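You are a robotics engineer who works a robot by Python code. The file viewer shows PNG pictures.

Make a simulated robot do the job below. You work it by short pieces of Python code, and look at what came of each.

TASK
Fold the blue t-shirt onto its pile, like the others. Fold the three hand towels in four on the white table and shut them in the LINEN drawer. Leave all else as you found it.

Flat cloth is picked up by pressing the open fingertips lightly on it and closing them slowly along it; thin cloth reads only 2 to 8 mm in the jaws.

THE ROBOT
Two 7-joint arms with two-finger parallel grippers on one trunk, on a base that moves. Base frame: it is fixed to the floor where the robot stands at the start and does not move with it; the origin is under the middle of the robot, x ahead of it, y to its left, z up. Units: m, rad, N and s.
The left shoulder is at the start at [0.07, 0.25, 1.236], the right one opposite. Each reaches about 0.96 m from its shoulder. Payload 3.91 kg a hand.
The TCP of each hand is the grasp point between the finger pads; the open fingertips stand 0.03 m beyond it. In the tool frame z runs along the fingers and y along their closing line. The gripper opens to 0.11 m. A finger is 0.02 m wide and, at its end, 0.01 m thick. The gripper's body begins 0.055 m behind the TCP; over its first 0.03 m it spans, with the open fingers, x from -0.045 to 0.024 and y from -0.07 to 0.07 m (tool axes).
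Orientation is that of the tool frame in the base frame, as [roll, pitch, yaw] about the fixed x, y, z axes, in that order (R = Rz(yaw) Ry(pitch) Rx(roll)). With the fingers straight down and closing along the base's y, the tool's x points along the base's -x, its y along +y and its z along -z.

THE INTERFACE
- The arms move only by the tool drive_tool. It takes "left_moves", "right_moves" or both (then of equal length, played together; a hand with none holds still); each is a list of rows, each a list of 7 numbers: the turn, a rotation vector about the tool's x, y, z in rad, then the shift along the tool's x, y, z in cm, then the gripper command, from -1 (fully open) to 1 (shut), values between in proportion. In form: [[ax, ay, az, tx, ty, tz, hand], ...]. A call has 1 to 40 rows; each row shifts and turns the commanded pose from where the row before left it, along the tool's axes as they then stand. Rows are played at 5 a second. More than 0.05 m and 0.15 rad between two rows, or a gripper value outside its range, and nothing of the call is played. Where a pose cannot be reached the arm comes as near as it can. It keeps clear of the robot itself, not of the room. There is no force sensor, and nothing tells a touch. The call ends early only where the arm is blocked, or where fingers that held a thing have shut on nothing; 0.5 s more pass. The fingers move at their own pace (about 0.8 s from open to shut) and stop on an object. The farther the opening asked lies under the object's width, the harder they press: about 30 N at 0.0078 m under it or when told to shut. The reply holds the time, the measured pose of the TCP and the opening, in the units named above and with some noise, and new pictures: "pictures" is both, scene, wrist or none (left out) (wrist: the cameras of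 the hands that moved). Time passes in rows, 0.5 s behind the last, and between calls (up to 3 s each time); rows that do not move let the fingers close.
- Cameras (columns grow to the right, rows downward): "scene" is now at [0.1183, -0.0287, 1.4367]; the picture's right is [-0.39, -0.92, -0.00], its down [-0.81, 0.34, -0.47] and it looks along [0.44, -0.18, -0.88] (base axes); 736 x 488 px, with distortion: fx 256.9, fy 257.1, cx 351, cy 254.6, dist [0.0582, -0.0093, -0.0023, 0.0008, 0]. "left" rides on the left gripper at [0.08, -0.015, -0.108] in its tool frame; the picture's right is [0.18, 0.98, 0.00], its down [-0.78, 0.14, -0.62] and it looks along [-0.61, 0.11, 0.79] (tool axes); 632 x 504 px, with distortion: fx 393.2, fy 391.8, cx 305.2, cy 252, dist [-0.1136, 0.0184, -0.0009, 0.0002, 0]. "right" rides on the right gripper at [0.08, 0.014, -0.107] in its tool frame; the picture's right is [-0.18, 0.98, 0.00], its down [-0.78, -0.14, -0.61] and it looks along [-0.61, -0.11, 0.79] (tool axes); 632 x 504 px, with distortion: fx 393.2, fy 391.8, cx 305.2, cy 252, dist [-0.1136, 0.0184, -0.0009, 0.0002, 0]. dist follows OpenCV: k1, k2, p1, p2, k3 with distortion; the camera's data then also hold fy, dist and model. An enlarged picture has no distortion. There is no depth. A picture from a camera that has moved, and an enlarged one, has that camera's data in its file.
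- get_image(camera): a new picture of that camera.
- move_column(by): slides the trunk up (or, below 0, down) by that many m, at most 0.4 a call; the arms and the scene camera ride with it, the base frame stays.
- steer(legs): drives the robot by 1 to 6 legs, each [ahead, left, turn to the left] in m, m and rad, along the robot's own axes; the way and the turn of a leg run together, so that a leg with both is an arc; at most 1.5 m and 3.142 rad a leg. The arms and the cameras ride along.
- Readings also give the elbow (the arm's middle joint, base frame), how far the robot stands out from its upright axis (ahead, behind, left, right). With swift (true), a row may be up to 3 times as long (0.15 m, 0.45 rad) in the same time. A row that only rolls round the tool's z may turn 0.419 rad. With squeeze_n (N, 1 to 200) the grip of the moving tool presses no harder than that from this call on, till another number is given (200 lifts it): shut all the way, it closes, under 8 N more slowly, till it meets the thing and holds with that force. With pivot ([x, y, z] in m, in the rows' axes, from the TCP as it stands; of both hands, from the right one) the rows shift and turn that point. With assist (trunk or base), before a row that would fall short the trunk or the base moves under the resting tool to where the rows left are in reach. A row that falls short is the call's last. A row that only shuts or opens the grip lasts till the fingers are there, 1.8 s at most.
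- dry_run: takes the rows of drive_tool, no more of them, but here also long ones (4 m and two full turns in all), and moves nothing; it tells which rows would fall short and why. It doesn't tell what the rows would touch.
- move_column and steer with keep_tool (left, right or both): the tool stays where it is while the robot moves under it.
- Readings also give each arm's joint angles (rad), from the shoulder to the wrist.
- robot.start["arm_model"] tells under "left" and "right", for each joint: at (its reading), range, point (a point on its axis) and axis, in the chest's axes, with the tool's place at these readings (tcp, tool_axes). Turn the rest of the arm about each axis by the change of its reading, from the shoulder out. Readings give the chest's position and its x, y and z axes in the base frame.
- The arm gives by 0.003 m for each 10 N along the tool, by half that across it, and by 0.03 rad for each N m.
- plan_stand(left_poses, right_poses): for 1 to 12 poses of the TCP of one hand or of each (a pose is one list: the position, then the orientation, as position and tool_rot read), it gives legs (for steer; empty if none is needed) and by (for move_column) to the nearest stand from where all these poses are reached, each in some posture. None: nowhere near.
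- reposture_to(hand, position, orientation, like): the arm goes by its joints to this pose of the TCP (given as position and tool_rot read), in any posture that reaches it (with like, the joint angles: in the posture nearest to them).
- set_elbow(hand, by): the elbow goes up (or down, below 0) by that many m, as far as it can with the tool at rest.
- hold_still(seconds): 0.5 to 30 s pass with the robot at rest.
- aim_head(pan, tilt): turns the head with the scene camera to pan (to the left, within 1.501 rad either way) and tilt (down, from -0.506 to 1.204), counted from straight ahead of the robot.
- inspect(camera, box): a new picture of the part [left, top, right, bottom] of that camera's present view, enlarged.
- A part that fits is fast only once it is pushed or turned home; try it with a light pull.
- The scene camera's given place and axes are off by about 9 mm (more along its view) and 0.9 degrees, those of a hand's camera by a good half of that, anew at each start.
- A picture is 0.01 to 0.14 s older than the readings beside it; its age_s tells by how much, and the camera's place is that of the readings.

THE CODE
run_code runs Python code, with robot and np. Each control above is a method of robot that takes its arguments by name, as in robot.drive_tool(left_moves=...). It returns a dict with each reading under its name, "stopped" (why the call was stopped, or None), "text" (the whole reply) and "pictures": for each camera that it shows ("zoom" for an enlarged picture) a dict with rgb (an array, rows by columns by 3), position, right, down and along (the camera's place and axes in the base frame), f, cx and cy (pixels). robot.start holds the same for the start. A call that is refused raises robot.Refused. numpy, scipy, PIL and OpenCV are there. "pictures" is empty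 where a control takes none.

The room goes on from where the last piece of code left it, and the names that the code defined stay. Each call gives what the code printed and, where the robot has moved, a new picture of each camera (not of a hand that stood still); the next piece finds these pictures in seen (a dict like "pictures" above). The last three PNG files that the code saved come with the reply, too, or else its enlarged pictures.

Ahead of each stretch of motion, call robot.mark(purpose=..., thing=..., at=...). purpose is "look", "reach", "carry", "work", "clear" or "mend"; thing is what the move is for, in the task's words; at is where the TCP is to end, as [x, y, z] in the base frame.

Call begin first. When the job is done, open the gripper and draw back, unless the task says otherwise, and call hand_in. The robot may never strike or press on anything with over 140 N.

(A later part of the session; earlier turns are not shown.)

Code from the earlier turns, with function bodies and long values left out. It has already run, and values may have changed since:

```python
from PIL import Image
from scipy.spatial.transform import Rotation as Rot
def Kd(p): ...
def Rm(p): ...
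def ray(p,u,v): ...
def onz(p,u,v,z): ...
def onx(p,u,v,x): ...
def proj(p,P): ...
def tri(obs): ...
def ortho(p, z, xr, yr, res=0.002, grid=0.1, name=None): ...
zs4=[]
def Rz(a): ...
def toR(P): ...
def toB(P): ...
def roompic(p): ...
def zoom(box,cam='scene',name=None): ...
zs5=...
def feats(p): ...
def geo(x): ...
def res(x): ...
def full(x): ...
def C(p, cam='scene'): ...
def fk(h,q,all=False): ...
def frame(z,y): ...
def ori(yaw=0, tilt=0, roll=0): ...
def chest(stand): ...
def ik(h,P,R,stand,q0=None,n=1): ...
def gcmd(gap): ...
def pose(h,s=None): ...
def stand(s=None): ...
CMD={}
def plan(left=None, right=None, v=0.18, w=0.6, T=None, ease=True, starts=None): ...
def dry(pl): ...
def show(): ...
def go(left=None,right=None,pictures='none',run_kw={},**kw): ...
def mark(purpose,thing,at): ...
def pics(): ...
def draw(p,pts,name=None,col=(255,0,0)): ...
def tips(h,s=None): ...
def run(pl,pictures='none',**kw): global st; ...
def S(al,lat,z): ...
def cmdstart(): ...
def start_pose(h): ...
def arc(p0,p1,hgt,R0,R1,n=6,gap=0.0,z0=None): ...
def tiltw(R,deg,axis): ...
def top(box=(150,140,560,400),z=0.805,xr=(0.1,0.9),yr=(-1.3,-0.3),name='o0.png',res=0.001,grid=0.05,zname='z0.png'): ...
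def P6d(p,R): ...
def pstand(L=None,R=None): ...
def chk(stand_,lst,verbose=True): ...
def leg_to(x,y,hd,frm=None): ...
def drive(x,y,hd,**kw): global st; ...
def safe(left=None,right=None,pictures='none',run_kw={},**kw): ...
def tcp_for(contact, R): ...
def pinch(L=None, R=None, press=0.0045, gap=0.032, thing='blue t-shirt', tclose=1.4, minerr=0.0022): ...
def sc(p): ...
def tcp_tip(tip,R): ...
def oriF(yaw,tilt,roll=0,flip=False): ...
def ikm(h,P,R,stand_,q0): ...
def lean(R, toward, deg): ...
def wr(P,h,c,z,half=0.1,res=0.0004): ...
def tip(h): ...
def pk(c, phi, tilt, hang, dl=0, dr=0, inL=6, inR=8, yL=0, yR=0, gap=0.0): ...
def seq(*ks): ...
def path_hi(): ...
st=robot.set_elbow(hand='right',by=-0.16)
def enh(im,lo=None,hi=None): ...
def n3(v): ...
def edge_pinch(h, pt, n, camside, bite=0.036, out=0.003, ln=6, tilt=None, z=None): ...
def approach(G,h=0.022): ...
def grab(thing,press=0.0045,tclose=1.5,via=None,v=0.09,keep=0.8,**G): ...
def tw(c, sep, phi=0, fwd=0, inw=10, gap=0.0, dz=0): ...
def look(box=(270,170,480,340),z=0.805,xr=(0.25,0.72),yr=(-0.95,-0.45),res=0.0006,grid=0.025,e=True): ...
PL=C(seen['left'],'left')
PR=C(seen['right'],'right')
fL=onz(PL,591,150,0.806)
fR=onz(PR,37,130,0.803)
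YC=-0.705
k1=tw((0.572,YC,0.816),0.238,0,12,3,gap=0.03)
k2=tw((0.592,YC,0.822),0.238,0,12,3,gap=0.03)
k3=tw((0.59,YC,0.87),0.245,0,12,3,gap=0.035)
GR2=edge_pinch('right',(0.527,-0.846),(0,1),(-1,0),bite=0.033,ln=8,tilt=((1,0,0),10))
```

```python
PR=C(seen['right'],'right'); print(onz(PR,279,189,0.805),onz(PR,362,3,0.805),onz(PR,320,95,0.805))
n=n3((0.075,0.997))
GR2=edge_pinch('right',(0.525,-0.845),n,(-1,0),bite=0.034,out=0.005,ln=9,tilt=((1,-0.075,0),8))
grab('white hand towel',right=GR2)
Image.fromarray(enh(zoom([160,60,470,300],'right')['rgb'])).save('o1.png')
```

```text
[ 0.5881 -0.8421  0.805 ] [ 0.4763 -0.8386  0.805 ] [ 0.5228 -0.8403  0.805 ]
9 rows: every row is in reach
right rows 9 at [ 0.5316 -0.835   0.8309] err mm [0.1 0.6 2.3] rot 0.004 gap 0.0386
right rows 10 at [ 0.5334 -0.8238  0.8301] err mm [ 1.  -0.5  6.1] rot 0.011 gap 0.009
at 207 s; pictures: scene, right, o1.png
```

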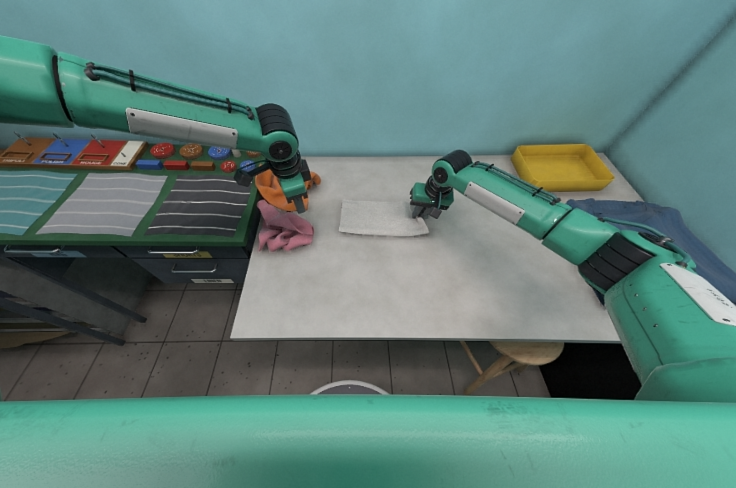

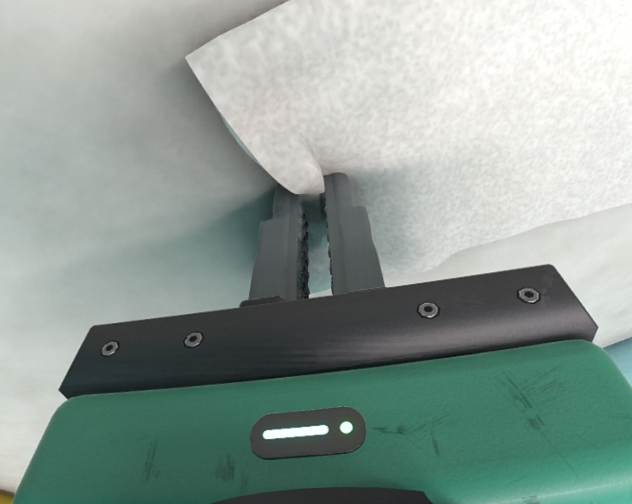

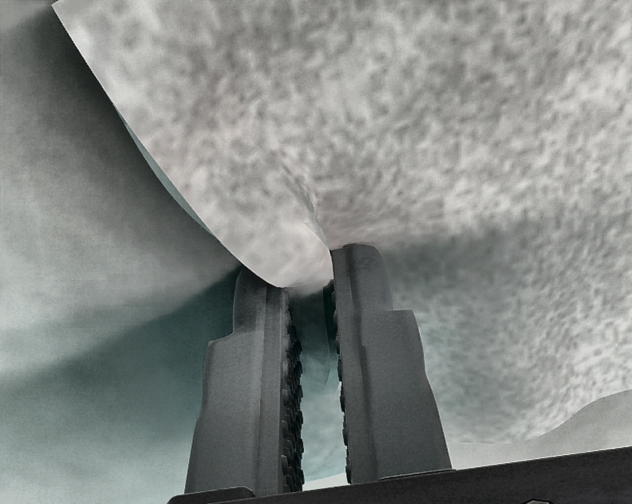

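```python
def fold2(h,end_tip,hgt=0.082,lean_end=25,fwd=15,v=0.1):
    t0=tip(h); R0=pose(h)[1]; d=n3(np.array(end_tip)-t0)
    base=frame([0,0,-1],d*np.sign(d@R0[:,1]))
    side=np.cross(d,[0,0,1.]); side*=np.sign(side[0])
    R1=lean(lean(base,-d,lean_end),side,fwd)
    ks=arc(t0,end_tip,hgt,R0,R1)
    return [(tcp_tip(p,R),R,g) for p,R,g in ks],d,R1
ks,d2,R1=fold2('right',(0.552,-0.613,0.826))
mark('work','white hand towel',ks[-1][0])
safe(right=ks,v=0.1)
Image.fromarray(enh(zoom([110,20,520,320],'right')['rgb'])).save('o1.png')
zT=look()
```

```text
18 rows: right hand would fall short: row 16, 17, 18 (row 16: the arm would meet the other arm; short by 0.004 m and 0.017 rad; the last pose is in reach with the trunk moved by -0.1 m; with assist the robot looks for a place from which the rows are in reach)
Traceback (most recent call last):
  File "code81", line 10, in <module>
    safe(right=ks,v=0.1)
    ~~~~^^^^^^^^^^^^^^^^
  File "code41", line 3, in safe
    if 'every row is in reach' not in t: raise RuntimeError('not in reach')
                                         ^^^^^^^^^^^^^^^^^^^^^^^^^^^^^^^^^^
RuntimeError: not in reach
at 207 s; pictures: scene
```

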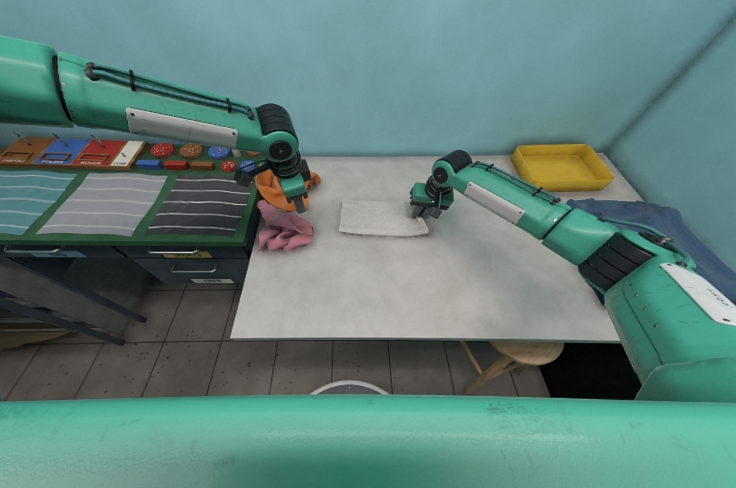

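```python
zD=C(zoom([115,225,265,310],name='z0.png'))
Image.fromarray(zs4[2]['rgb']).save('z1.png')
Image.fromarray(zs5[5]['rgb']).save('z2.png')
```

```text
at 207 s; pictures: z0.png, z1.png, z2.png
```

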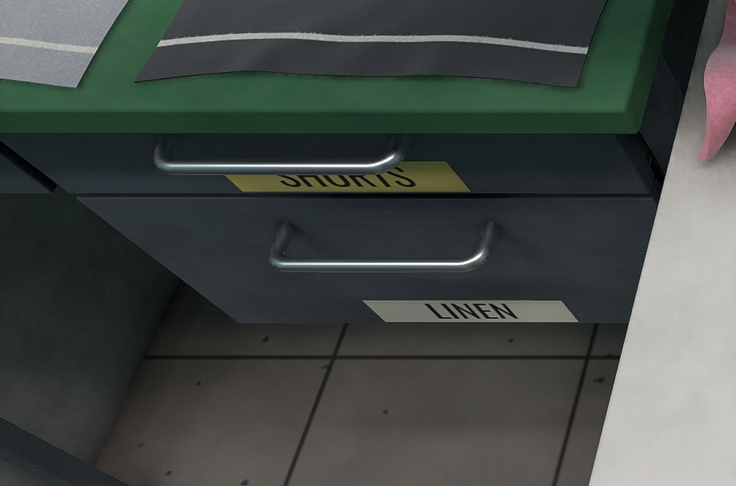

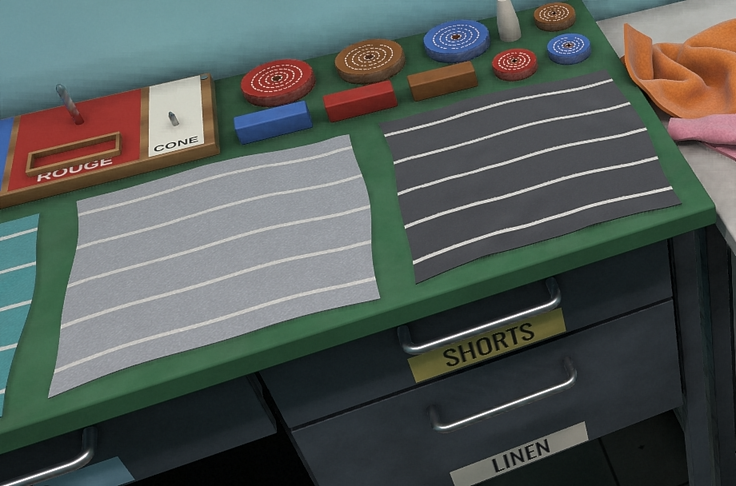

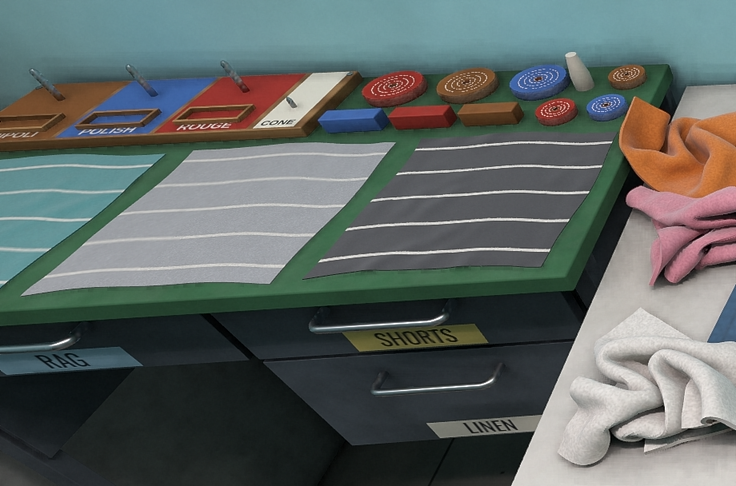

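```python
a4=C(zs4[2]); a5=C(zs5[5]); a4b=C(zs4[1])
print('handle foot L',tri([(zD,286,229),(a4,433,409),(a5,381,376)]))
print('handle foot R',tri([(zD,491,227),(a4,567,362),(a5,500,368)]))
print('bar L',tri([(zD,287,266),(a4,446,426),(a5,381,392)]))
print('bar R',tri([(zD,462,266),(a4,566,385),(a5,484,385)]))
print('front TL',tri([(zD,77,197),(a4,292,430),(a5,264,362)]))
print('front BL',tri([(zD,238,323),(a4b,420,328),(a5,352,445)]))
print('front TR',tri([(zD,657,200),(a4,673,298)]))
print('label TR',tri([(zD,561,301),(a4,585,422)]))
print('shorts bar',tri([(zD,175,168),(a4,418,351),(a5,322,330)]))
print('green FR top',tri([(zD,627,112),(a4,716,206),(a5,564,277)]))
print('green FR bottom',tri([(zD,639,133),(a4,716,224),(a5,575,290)]))
```

```text
handle foot L (array([0.4436, 0.0021, 0.6567]), [0.0009291439124410553, 0.0009977152496264236, 0.0014953014721616664])
handle foot R (array([ 0.4472, -0.1356,  0.6522]), [0.0009060735422932904, 0.0004669770388694232, 0.0013480007398438566])
bar L (array([ 0.4198, -0.0058,  0.6527]), [0.0021577694372800064, 0.001913263147957513, 0.0005343679754838231])
bar R (array([ 0.4183, -0.1263,  0.6533]), [0.0017643894957507576, 0.00016003184023877798, 0.001780987221615593])
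front TL (array([0.45  , 0.1238, 0.6891]), [0.0005231603275755085, 0.0009446069802504084, 0.0004599745027925013])
front BL (array([0.4488, 0.1247, 0.5056]), [0.00023052790813657417, 0.0004315448544011692, 0.0006565846721106462])
front TR (array([ 0.4505, -0.2597,  0.6871]), [0.00186467726624149, 0.0018646772662414164])
label TR (array([ 0.448 , -0.1415,  0.5434]), [5.8586350205876456e-05, 5.858635020590994e-05])
shorts bar (array([ 0.4204, -0.0045,  0.7694]), [0.0009702013215522902, 0.00014050628626492703, 0.0009835463045642374])
green FR top (array([ 0.4127, -0.299 ,  0.8374]), [0.0013869566521690865, 0.00037853552236316845, 0.0011438559967406582])
green FR bottom (array([ 0.4154, -0.2985,  0.8127]), [0.0002988110282124502, 0.0006639183532191656, 0.0007661459348157582])
at 207 s; pictures: none, as the robot has not moved
```

```python
def RH(l): return lean(ori(-90),(1,0,0),l)
pL,RL=pose('left')
kL=[]
wp=[(0.43,-0.41,0.985),(0.38,-0.32,0.98),(0.34,-0.23,0.96),(0.31,-0.15,0.92),(0.30,-0.10,0.87),(0.30,-0.08,0.82)]
for i,p in enumerate(wp):
    rv=Rot.from_matrix(RL.T@RH(58)).as_rotvec(); kL.append((p,RL@Rot.from_rotvec(rv*(i+1)/6).as_matrix(),0.04))
mark('work','white hand towel',ks[-1][0])
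safe(right=ks,left=kL,T=[0.75,0.55,0.55,0.55,0.55,0.8]); show()
Image.fromarray(enh(zoom([110,20,520,320],'right')['rgb'])).save('o1.png')
zT=look()
```

```text
19 rows: every row is in reach
left rows 19 at [ 0.3005 -0.0799  0.8218] err mm [0.5 0.1 1.8] rot 0.007 gap 0.0396
right rows 19 at [ 0.5463 -0.5996  0.8522] err mm [ 0.5  0.3 -0.1] rot 0.006 gap 0.0044
left [ 0.3005 -0.0799  0.8218] z [ 0.85 -0.   -0.53] y [ 0.53 -0.    0.85] gap 0.0396 q [1.3, 1.525, -2.262, 1.943, -0.81, -0.571, 0.75] elb [-0.06  0.05  1.21]
right [ 0.5463 -0.5996  0.8522] z [ 0.21 -0.44 -0.87] y [ 0.17  0.9  -0.41] gap 0.0044 q [1.203, -0.065, -1.522, 0.887, 0.801, -1.656, 1.11] elb [ 0.28 -0.81  1.09]
stand [-0.161 -0.603  0.     1.234] t 211.7 out [0.74, 0.29, 0.72, 0.31]
at 212 s; pictures: scene, right, left, o1.png, o0.png
```

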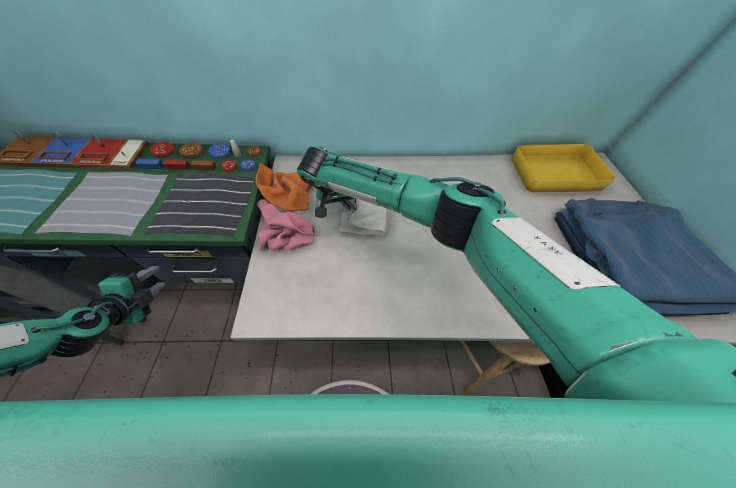

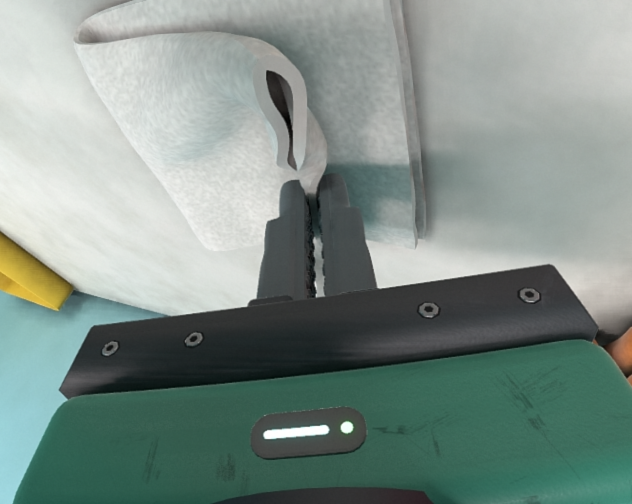

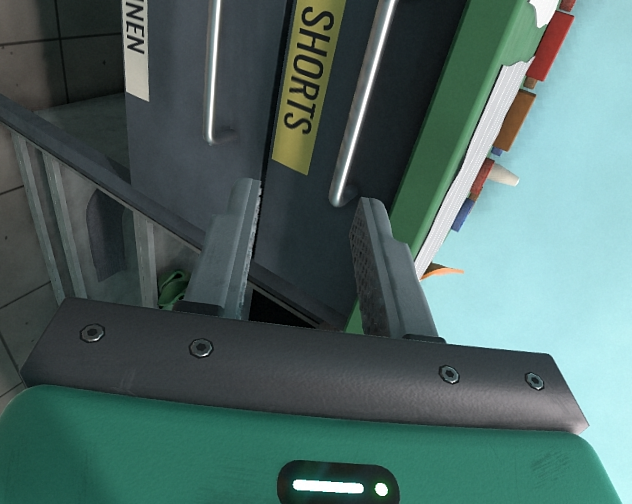

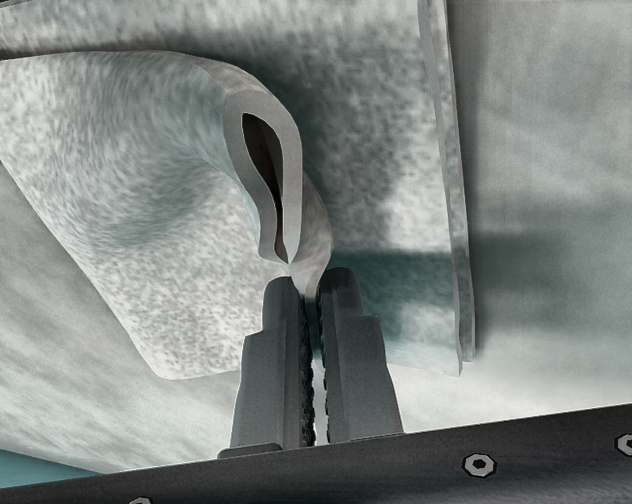

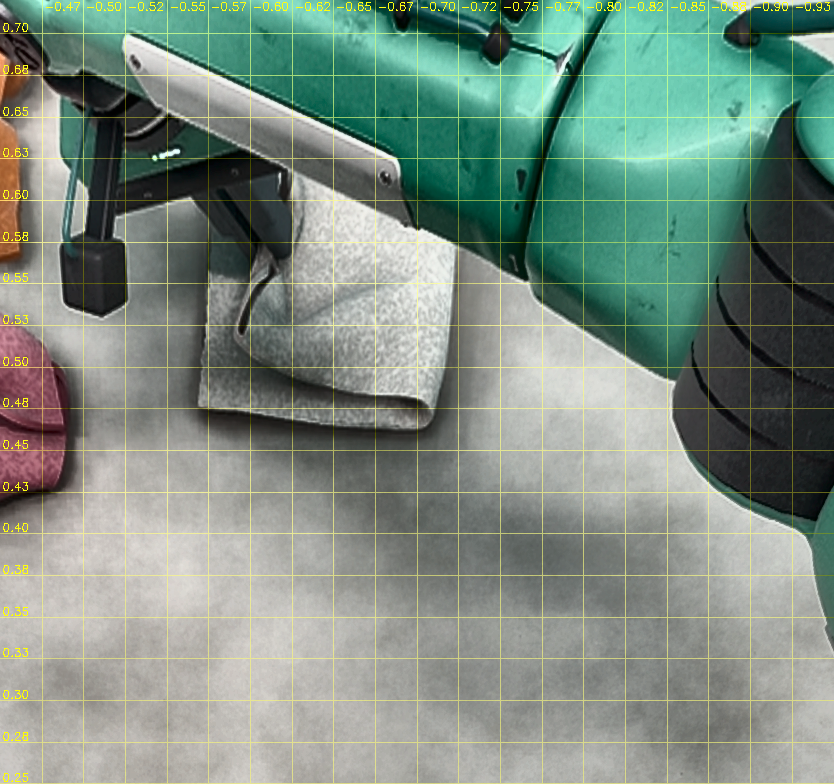

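```python
t=tip('right')
mark('clear','white hand towel',(0.48,-0.80,0.98))
safe(right=[(tcp_tip(t+0.008*d2,R1),R1,0.0),(tcp_tip(t+0.02*d2+[0,0,0.003],R1),R1,0.025),(tcp_tip(t+0.04*d2+[0,0,0.02],R1),R1,0.03),(tcp_tip(t+0.02*d2+[0,0,0.08],R1),R1,0.035),((0.47,-0.80,0.98),lean(ori(10),(1,0,0),12),0.04)],T=[0.3,0.5,0.4,0.5,1.4])
zT=look(); Image.fromarray(enh(zoom([320,185,410,250])['rgb'])).save('z0.png')
```

```text
16 rows: every row is in reach
right rows 16 at [ 0.468 -0.8    0.98 ] err mm [-2.  0.  0.] rot 0.007 gap 0.0398
at 215 s; pictures: scene, right, o0.png, z0.png
```

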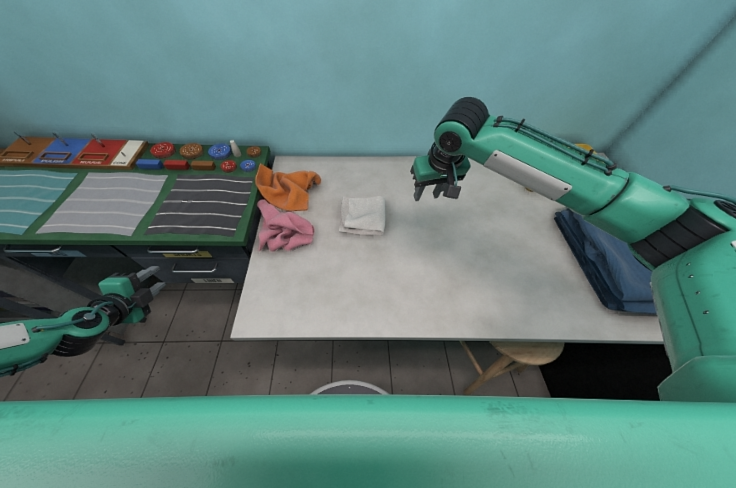

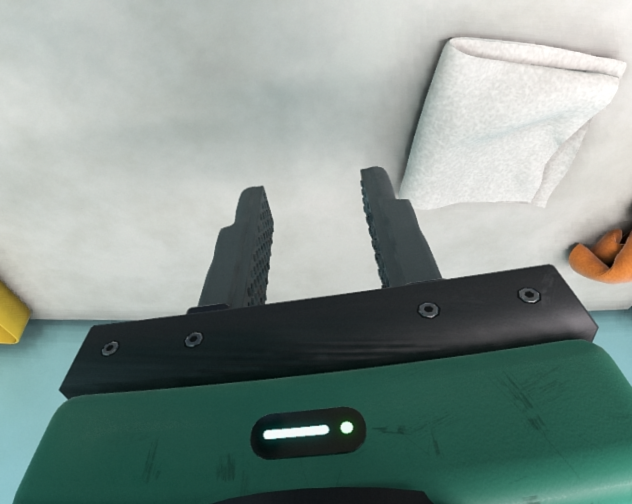

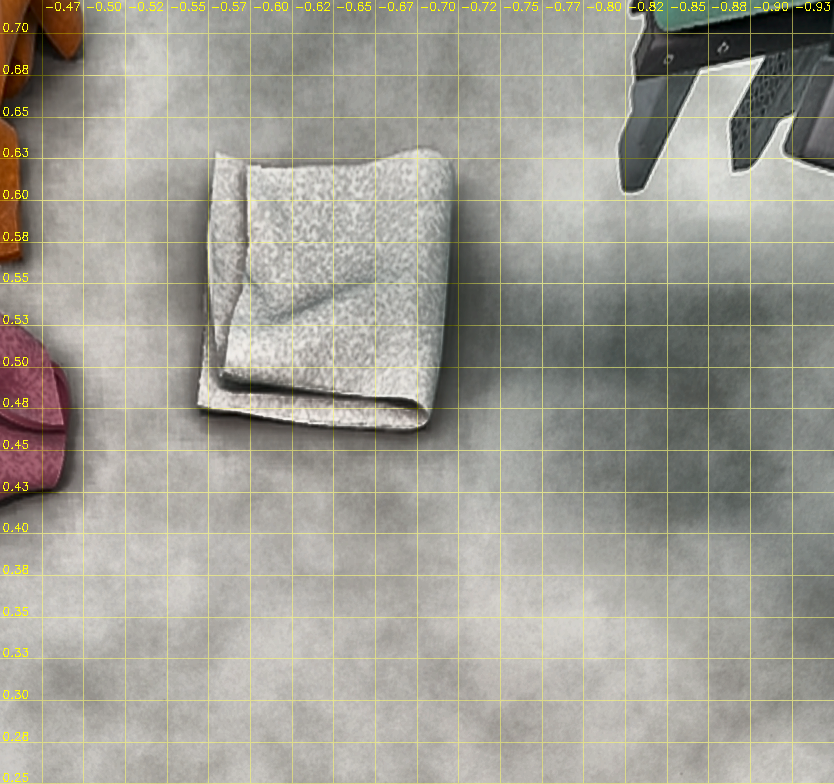

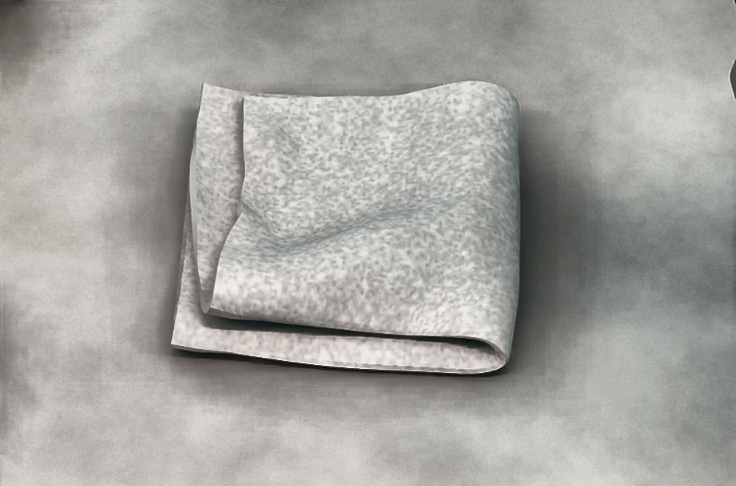

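```python
PL0=C(robot.get_image(camera='left')['pictures']['left'],'left')
mark('reach','LINEN drawer',(0.408,-0.068,0.662))
safe(left=[((0.31,-0.072,0.73),RH(66),0.04),((0.355,-0.068,0.679),RH(70),0.04)],v=0.15); show()
PL1=C(robot.get_image(camera='left')['pictures']['left'],'left')
draw(PL1,[(0.424,y,0.657) for y in (-0.03,-0.068,-0.1,-0.13)],'o0.png');
```

```text
8 rows: every row is in reach
left rows 8 at [ 0.3547 -0.0683  0.6792] err mm [-0.3 -0.3  0.2] rot 0.004 gap 0.0396
left [ 0.3547 -0.0683  0.6792] z [ 0.94  0.   -0.34] y [0.34 0.   0.94] gap 0.0396 q [0.819, 1.091, -2.056, 1.372, -1.164, -0.916, 1.279] elb [ 0.05 -0.    1.09]
right [ 0.4682 -0.7999  0.9801] z [ 0.21 -0.   -0.98] y [-0.16  0.99 -0.04] gap 0.0398 q [1.183, 0.703, -1.22, 1.765, 1.121, -1.592, 0.806] elb [ 0.21 -1.1   1.12]
stand [-0.161 -0.603  0.     1.234] t 217.4 out [0.66, 0.29, 0.67, 0.58]
at 217 s; pictures: scene, left, o0.png
```

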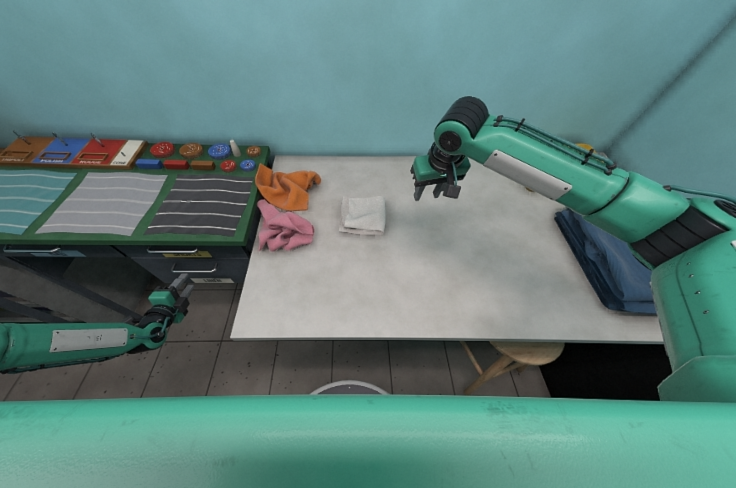

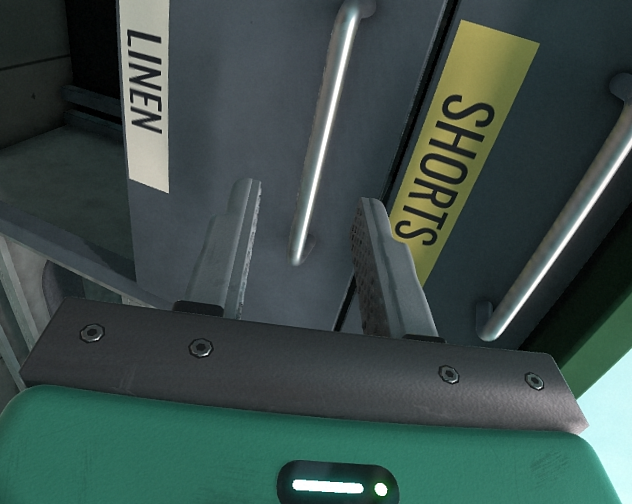

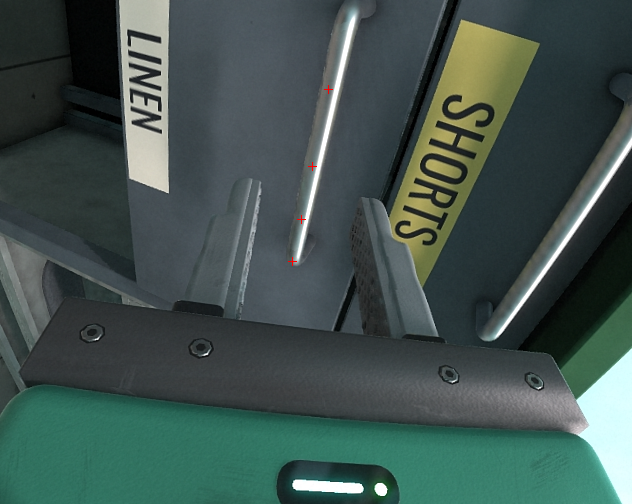

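```python
A_=[];b_=[]
for p,uvs in ((PL0,((214,10),(209,125))),(PL1,((336,60),(301,230)))):
    for uv in uvs:
        o,r=ray(p,*uv); nn=np.array([r[2],-r[0]]); nn/=np.linalg.norm(nn); A_.append(nn); b_.append(nn@o[[0,2]])
bar=np.linalg.lstsq(np.array(A_),np.array(b_),rcond=None)[0]; print('bar x,z',bar)
bx=float(np.clip(bar[0],0.418,0.426)); gH=np.array([bx,-0.068,0.657])-0.017*RH(70)[:,2]; print(gH)
safe(left=[(gH,RH(70),0.034)],v=0.08)
mark('work','LINEN drawer',gH-[0.27,0,0])
go(left=[(None,None,0.0)],T=[0.2])
safe(left=[(gH-[0.05,0,0],None,0.0)],v=0.07)
```

```text
bar x,z [0.4283 0.6571]
[ 0.41   -0.068   0.6628]
6 rows: every row is in reach
left rows 6 at [ 0.4107 -0.0682  0.6625] err mm [ 0.7 -0.2 -0.3] rot 0.005 gap 0.0336
left rows 1 at [ 0.4098 -0.0672  0.6622] err mm [-0.9  0.9 -0.3] rot 0.003 gap 0.0097
6 rows: every row is in reach
left rows 6 at [ 0.3615 -0.0673  0.6622] err mm [ 1.5  0.7 -0.6] rot 0.004 gap 0.0099
at 221 s; pictures: scene, left
```

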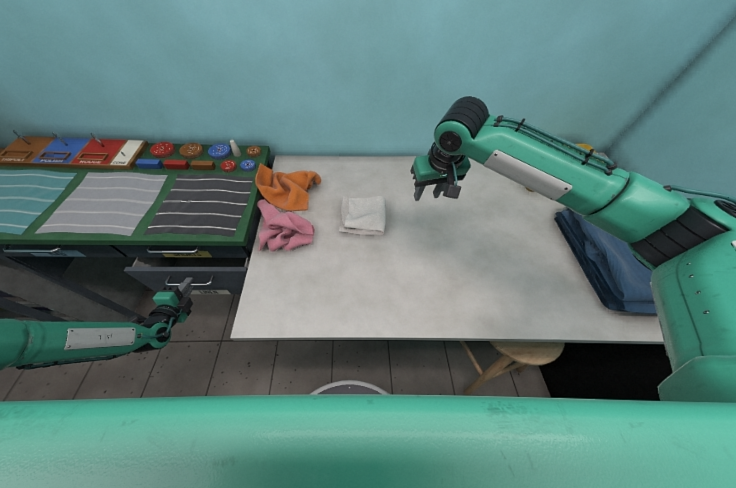

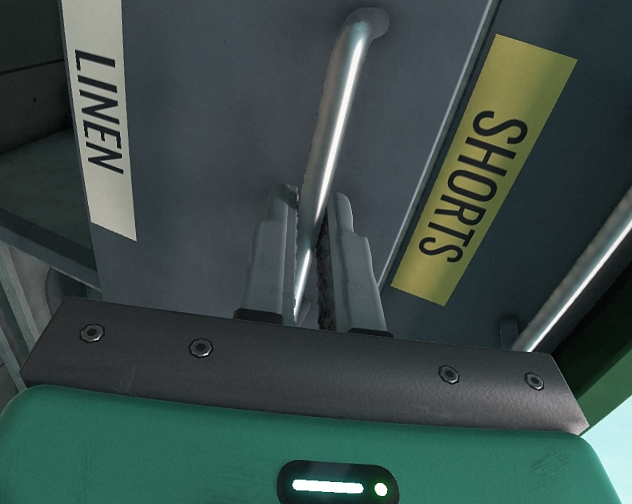

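```python
safe(left=[(gH-[0.24,0,0],None,0.0)],v=0.11); show()
zD=C(zoom([40,225,270,370],name='z0.png'))
```

```text
11 rows: every row is in reach
left rows 11 at [ 0.1704 -0.0675  0.6618] err mm [ 0.4  0.5 -1. ] rot 0.002 gap 0.0099
left [ 0.1704 -0.0675  0.6618] z [ 0.94  0.   -0.34] y [ 0.34 -0.    0.94] gap 0.0099 q [0.567, 1.19, -2.129, 1.529, -1.265, -1.26, 1.271] elb [-0.01  0.01  1.09]
right [ 0.4684 -0.7992  0.9802] z [ 0.21 -0.   -0.98] y [-0.16  0.99 -0.04] gap 0.0398 q [1.185, 0.705, -1.22, 1.765, 1.121, -1.592, 0.805] elb [ 0.21 -1.1   1.12]
stand [-0.161 -0.603  0.     1.233] t 224.0 out [0.66, 0.29, 0.69, 0.57]
at 224 s; pictures: scene, left, z0.png
```

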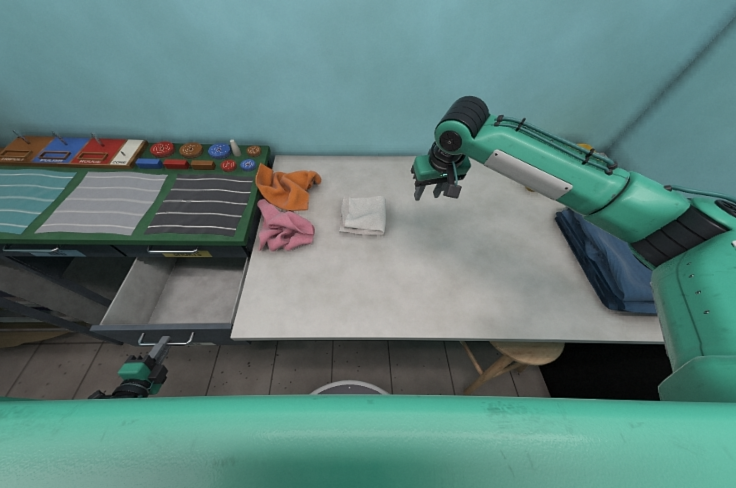

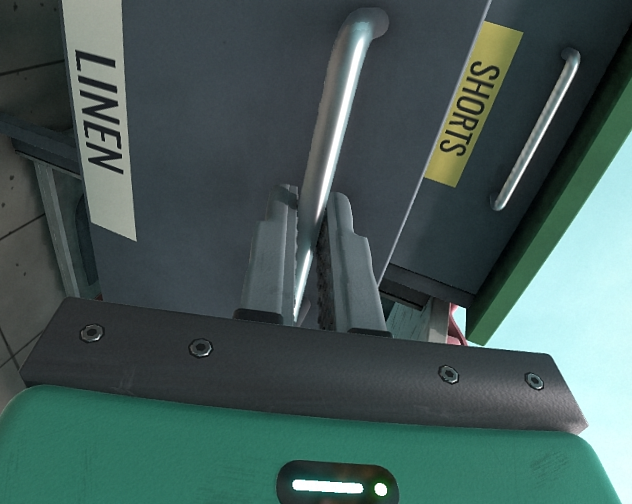

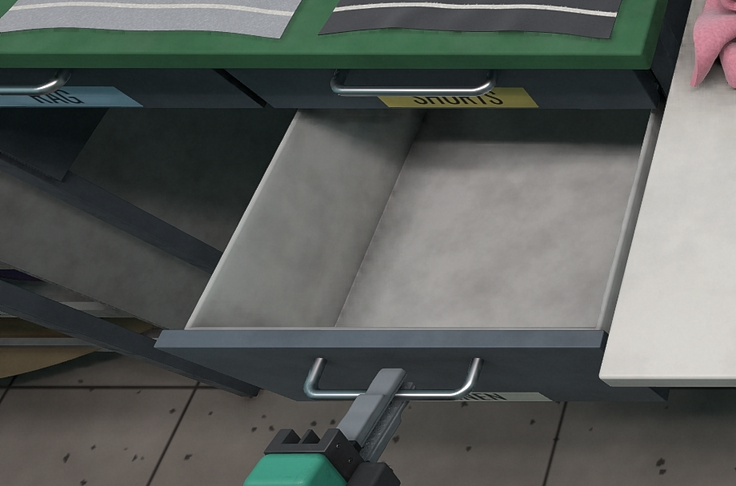

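```python
def ony(p,u,v,y): o,r=ray(p,u,v); return o+r*(y-o[1])/r[1]
print('front top',onz(zD,162,331,0.688),onz(zD,155,347,0.688),onz(zD,603,331,0.688))
a=onx(zD,192,328,0.236); print('left wall top at front',a, onx(zD,301,112,0.455))
for y in (0.095,0.10,0.105): print(y,'floor',ony(zD,336,322,y),ony(zD,415,141,y))
for z in (0.67,0.68): print(z,'left',onz(zD,245,222,z),onz(zD,250,222,z),'right',onz(zD,622,222,z),onz(zD,630,222,z))
```

```text
front top [0.2235 0.1253 0.688 ] [0.2095 0.124  0.688 ] [ 0.2236 -0.2572  0.688 ]
left wall top at front [0.236  0.1286 0.6582] [0.455  0.1125 0.6774]
0.095 floor [0.2826 0.095  0.5365] [0.5049 0.095  0.5328]
0.1 floor [0.2848 0.1    0.53  ] [0.5086 0.1    0.5263]
0.105 floor [0.2869 0.105  0.5235] [0.5124 0.105  0.5198]
0.67 left [0.3354 0.1189 0.67  ] [0.3354 0.1141 0.67  ] right [ 0.3358 -0.2409  0.67  ] [ 0.3358 -0.2485  0.67  ]
0.68 left [0.3308 0.1095 0.68  ] [0.3308 0.1048 0.68  ] right [ 0.3311 -0.2456  0.68  ] [ 0.3312 -0.2531  0.68  ]
at 224 s; pictures: none, as the robot has not moved
```

```python
mark('clear','LINEN drawer',(0.125,-0.068,0.68))
GP=edge_pinch('left',(0.548,-0.572),(-0.06,-1),(-1,0),bite=0.05,out=0.005,ln=10,tilt=((1,0,0),10))
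p=pose('left')[0]
safe(left=[(p,RH(70),0.036),(p+[-0.045,0,0.016],RH(68),0.04),((0.135,-0.085,0.80),RH(50),0.045)],T=[0.4,0.6,0.9])
mark('reach','white hand towel',approach(GP,0.0))
safe(left=[((0.27,-0.27,0.97),lean(ori(-45),(1,0,0),25),0.055),((0.47,-0.52,0.96),lean(ori(-10),(1,0,0),12),0.055),(approach(GP,0.055),GP['R'],GP['gap'])],v=0.2,w=0.7); show()
P18=pics()
Image.fromarray(enh(wr(P18,'left',GP['c'],0.81,0.1,0.0003))).save('o0.png')
```

```text
10 rows: every row is in reach
left rows 10 at [ 0.1345 -0.0862  0.8023] err mm [-0.5 -1.2  2.3] rot 0.005 gap 0.0458
21 rows: every row is in reach
left rows 21 at [ 0.5498 -0.5914  0.897 ] err mm [-1.8 -1.5  4.3] rot 0.005 gap 0.0547
left [ 0.5498 -0.5914  0.897 ] z [ 0.16 -0.18 -0.97] y [ 0.09  0.98 -0.16] gap 0.0547 q [1.091, 0.216, -1.152, 1.216, 1.014, -1.424, 0.794] elb [ 0.26 -0.28  1.06]
right [ 0.4681 -0.8013  0.9799] z [ 0.21  0.   -0.98] y [-0.16  0.99 -0.03] gap 0.0398 q [1.183, 0.705, -1.22, 1.768, 1.119, -1.592, 0.808] elb [ 0.21 -1.1   1.12]
stand [-0.161 -0.603  0.     1.234] t 232.2 out [0.74, 0.29, 0.4, 0.58]
at 232 s; pictures: scene, left, o0.png
```

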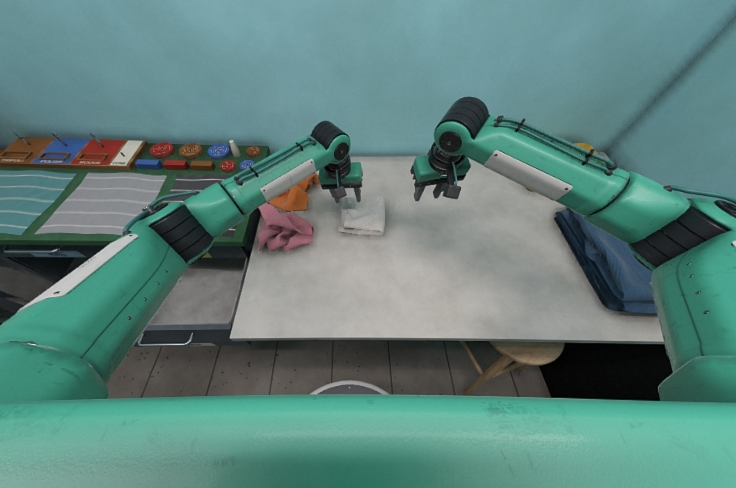

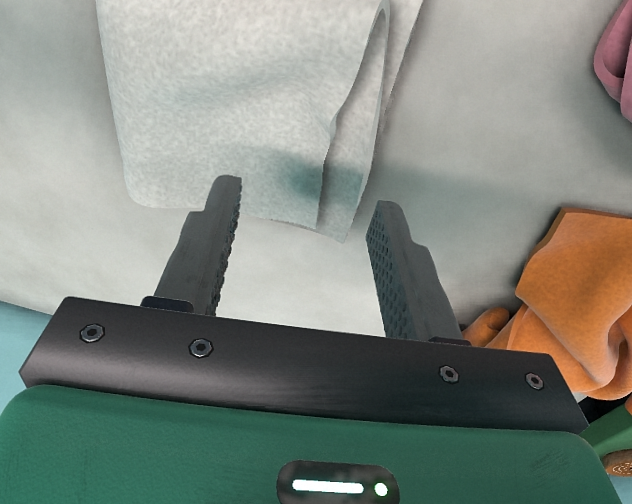

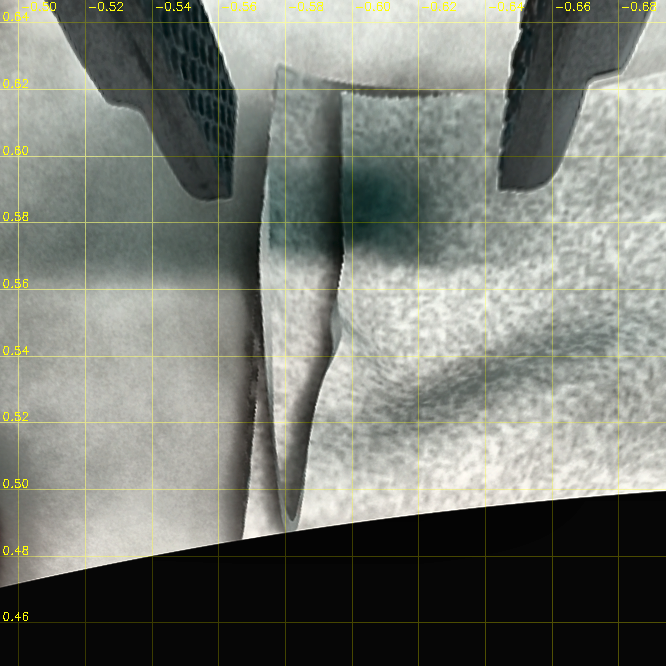

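```python
GP=edge_pinch('left',(0.54,-0.571),(-0.05,-1),(-1,0),bite=0.05,out=0.005,ln=10,tilt=((1,0,0),10))
grab('white hand towel',left=GP,tclose=1.8)
Image.fromarray(enh(zoom([160,40,470,290],'left')['rgb'])).save('z0.png')
t=tip('left'); RP=lean(lean(ori(-2),(1,0,0),10),(0,-1,0),8)
mark('carry','white hand towel',(0.36,-0.12,0.57))
safe(left=[(tcp_tip(t+[0,-0.01,0.075],RP),RP,0.0)],v=0.1)
Image.fromarray(enh(zoom([310,170,410,250])['rgb'])).save('z1.png')
```

```text
6 rows: every row is in reach
left rows 6 at [ 0.5415 -0.5908  0.8387] err mm [-2.4 -2.   5.5] rot 0.008 gap 0.055
left rows 12 at [ 0.5405 -0.6088  0.8404] err mm [-2.4 -1.3 10.3] rot 0.004 gap 0.0117
7 rows: every row is in reach
left rows 7 at [ 0.5383 -0.6218  0.9199] err mm [-2.  -1.7  4.4] rot 0.009 gap 0.0113
at 243 s; pictures: scene, left, z0.png, z1.png
```

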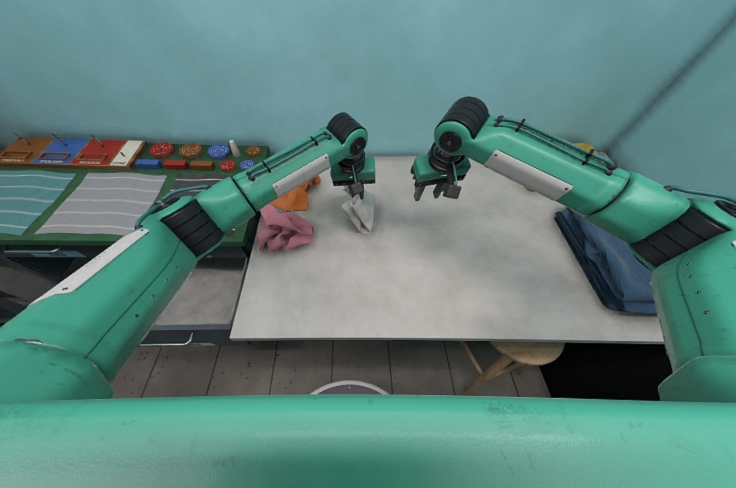

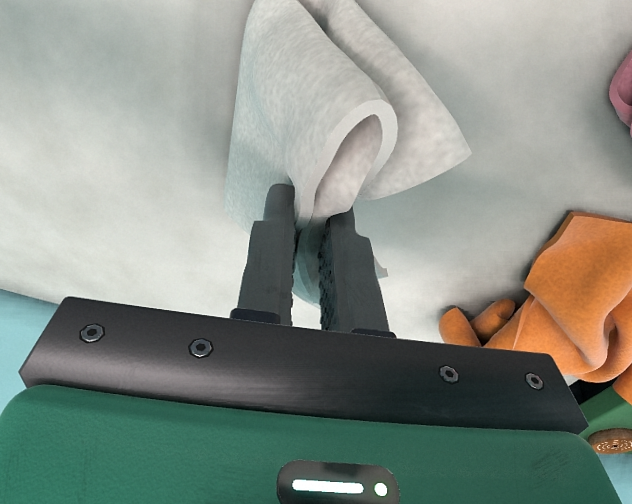

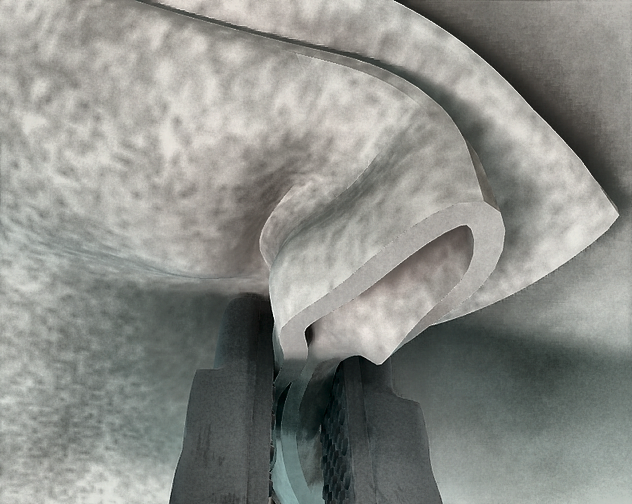

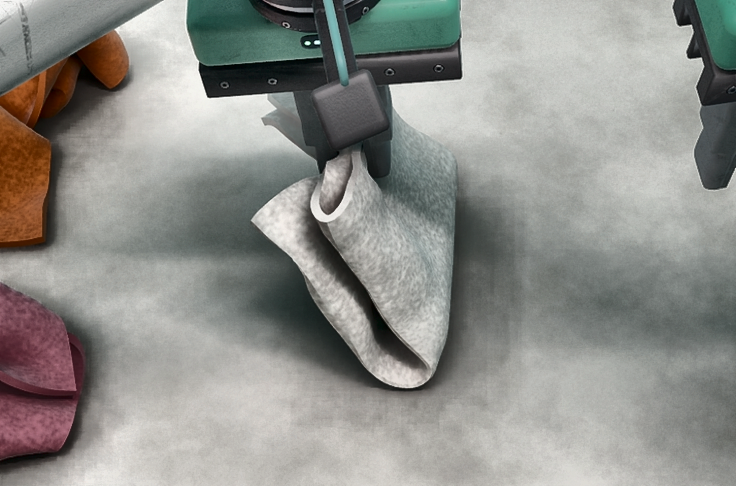

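```python
CMD.clear()
def start_pose(h):
    p,R=pose(h)
    if h in CMD and not st['stopped'] and 0.0025<np.linalg.norm(p-CMD[h][0])<0.02 and (p+0.03*R[:,2])[2]<0.82 and p[2]>0.8: return CMD[h]
    return p,R
RD=lean(lean(ori(0),(1,0,0),9),(0,-1,0),10)
def T_(p,R,g=0.0): return (tcp_tip(p,R),R,g)
safe(left=[T_((0.50,-0.57,0.97),RP),T_((0.37,-0.36,0.985),RD),T_((0.325,-0.20,0.93),RD),T_((0.33,-0.18,0.78),RD),T_((0.345,-0.185,0.68),RD)],v=0.17); show()
zD=C(zoom([60,225,290,380],name='z0.png'))
```

```text
26 rows: every row is in reach
left rows 26 at [ 0.3399 -0.1811  0.7064] err mm [-0.5 -1.2 -2.8] rot 0.004 gap 0.0113
left [ 0.3399 -0.1811  0.7064] z [ 0.16 -0.17 -0.97] y [-0.    0.99 -0.17] gap 0.0113 q [0.452, 1.093, -1.016, 1.621, 1.155, -0.906, 0.473] elb [ 0.01 -0.    1.06]
right [ 0.4682 -0.8     0.98  ] z [ 0.21  0.   -0.98] y [-0.16  0.99 -0.03] gap 0.0398 q [1.183, 0.703, -1.22, 1.765, 1.119, -1.592, 0.805] elb [ 0.21 -1.1   1.12]
stand [-0.161 -0.603  0.     1.234] t 251.2 out [0.66, 0.29, 0.68, 0.58]
at 251 s; pictures: scene, left, z0.png
```

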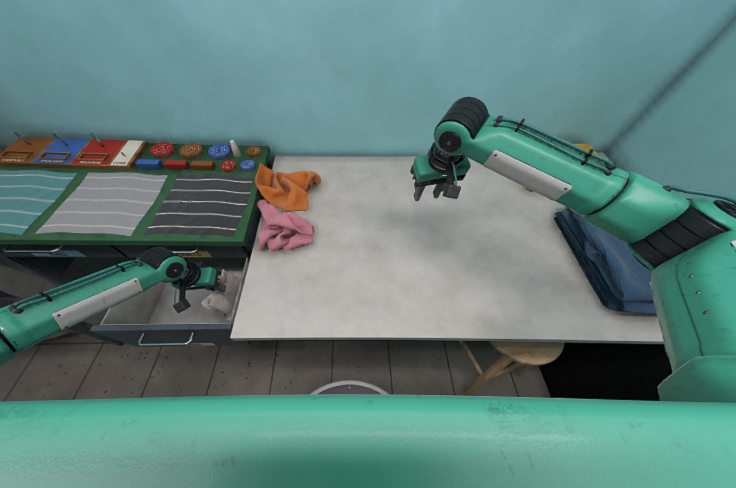

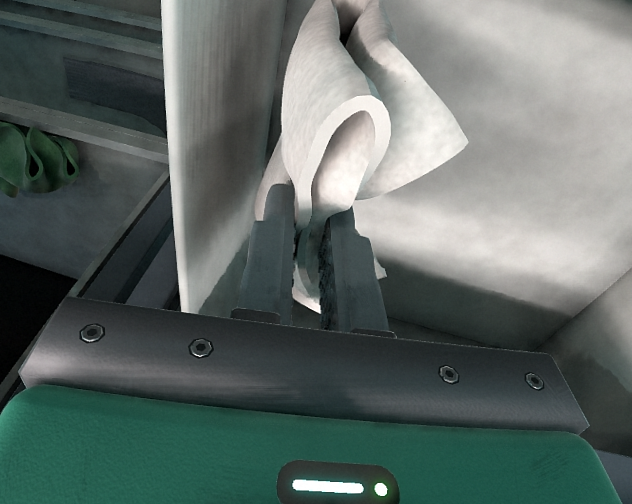

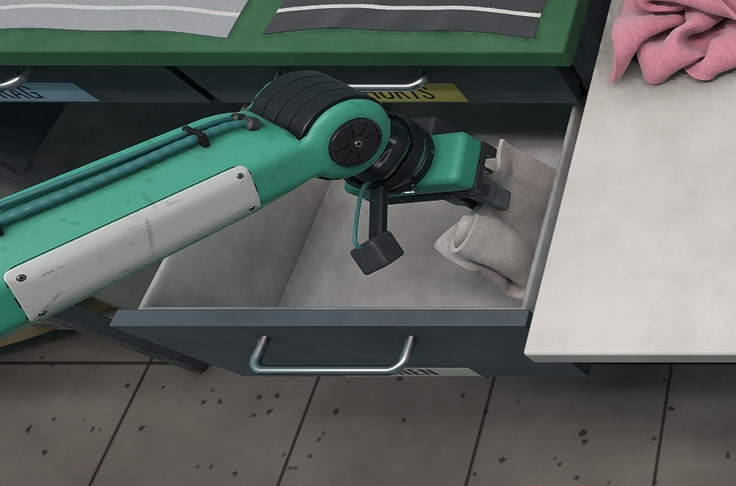

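```python
safe(left=[T_((0.358,-0.183,0.63),RD),T_((0.366,-0.155,0.585),RD),T_((0.367,-0.118,0.546),RD)],v=0.09)
Image.fromarray(seen['left']['rgb']).save('z1.png')
mark('clear','white hand towel',(0.33,-0.13,0.93))
safe(left=[T_((0.367,-0.103,0.547),RD,0.04),T_((0.365,-0.095,0.60),RD,0.04),T_((0.335,-0.10,0.72),RD,0.04),T_((0.32,-0.14,0.90),RD,0.04)],T=[0.6,0.5,0.7,1.1])
zD=C(zoom([110,235,270,350],name='z0.png'))
```

```text
11 rows: every row is in reach
left rows 11 at [ 0.3629 -0.1131  0.5754] err mm [ 0.6 -0.2  0.2] rot 0.003 gap 0.0113
15 rows: every row is in reach
left rows 15 at [ 0.3135 -0.1337  0.9288] err mm [-1.8  1.2 -0.4] rot 0.007 gap 0.0384
at 257 s; pictures: scene, left, z1.png, z0.png
```

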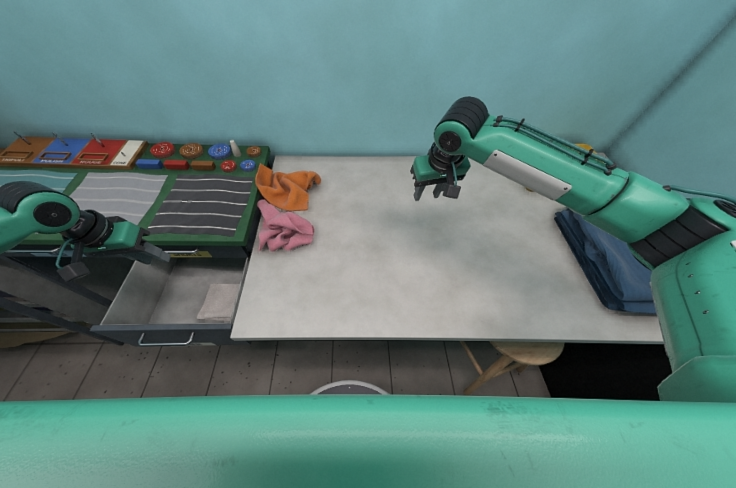

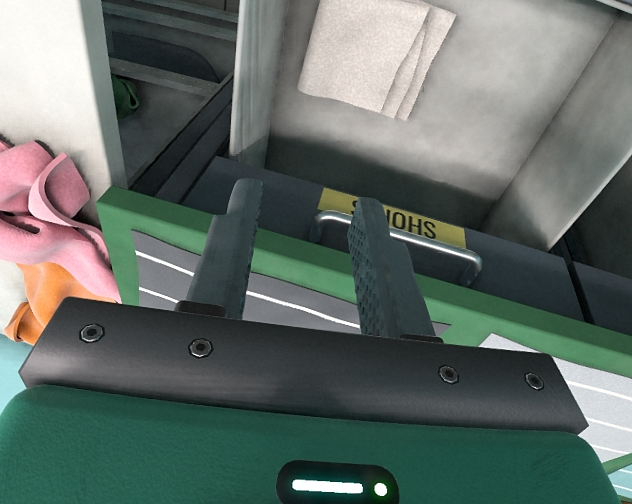

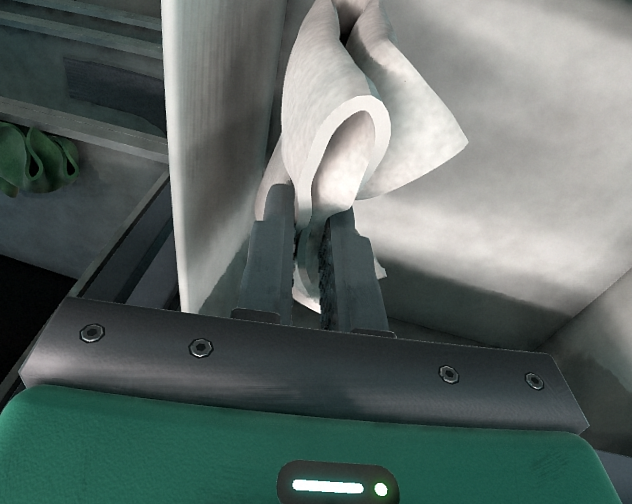

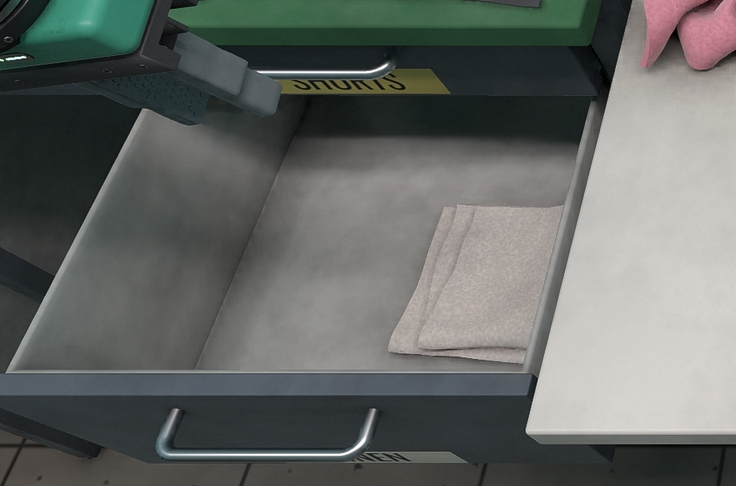

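```python
PL=C(seen['left'],'left')
print('floor check',tri([(zD,389,351),(PL,456,14)]),tri([(zD,457,205),(PL,382,113)]),tri([(zD,443,207),(PL,405,120)]))
Image.fromarray(enh(ortho(C(zoom([260,0,500,160],'left'),'left'),0.532,(0.25,0.48),(-0.26,-0.02),res=0.0004,grid=0.02))).save('o0.png')
zP=C(zoom([245,195,325,260])); Image.fromarray(zP['rgb']).resize((1104,729),Image.LANCZOS).save('z0.png')
zO=C(zoom([245,155,330,220])); Image.fromarray(zO['rgb']).resize((1104,729),Image.LANCZOS).save('z1.png')
```

```text
floor check (array([ 0.3057, -0.0455,  0.5067]), [0.002417791223605296, 0.002417791223605204]) (array([ 0.4212, -0.0949,  0.5613]), [0.0032622071937483117, 0.00326220719374846]) (array([ 0.4391, -0.0599,  0.5224]), [0.003698801929283477, 0.003698801929283523])
at 257 s; pictures: o0.png, z0.png, z1.png
```

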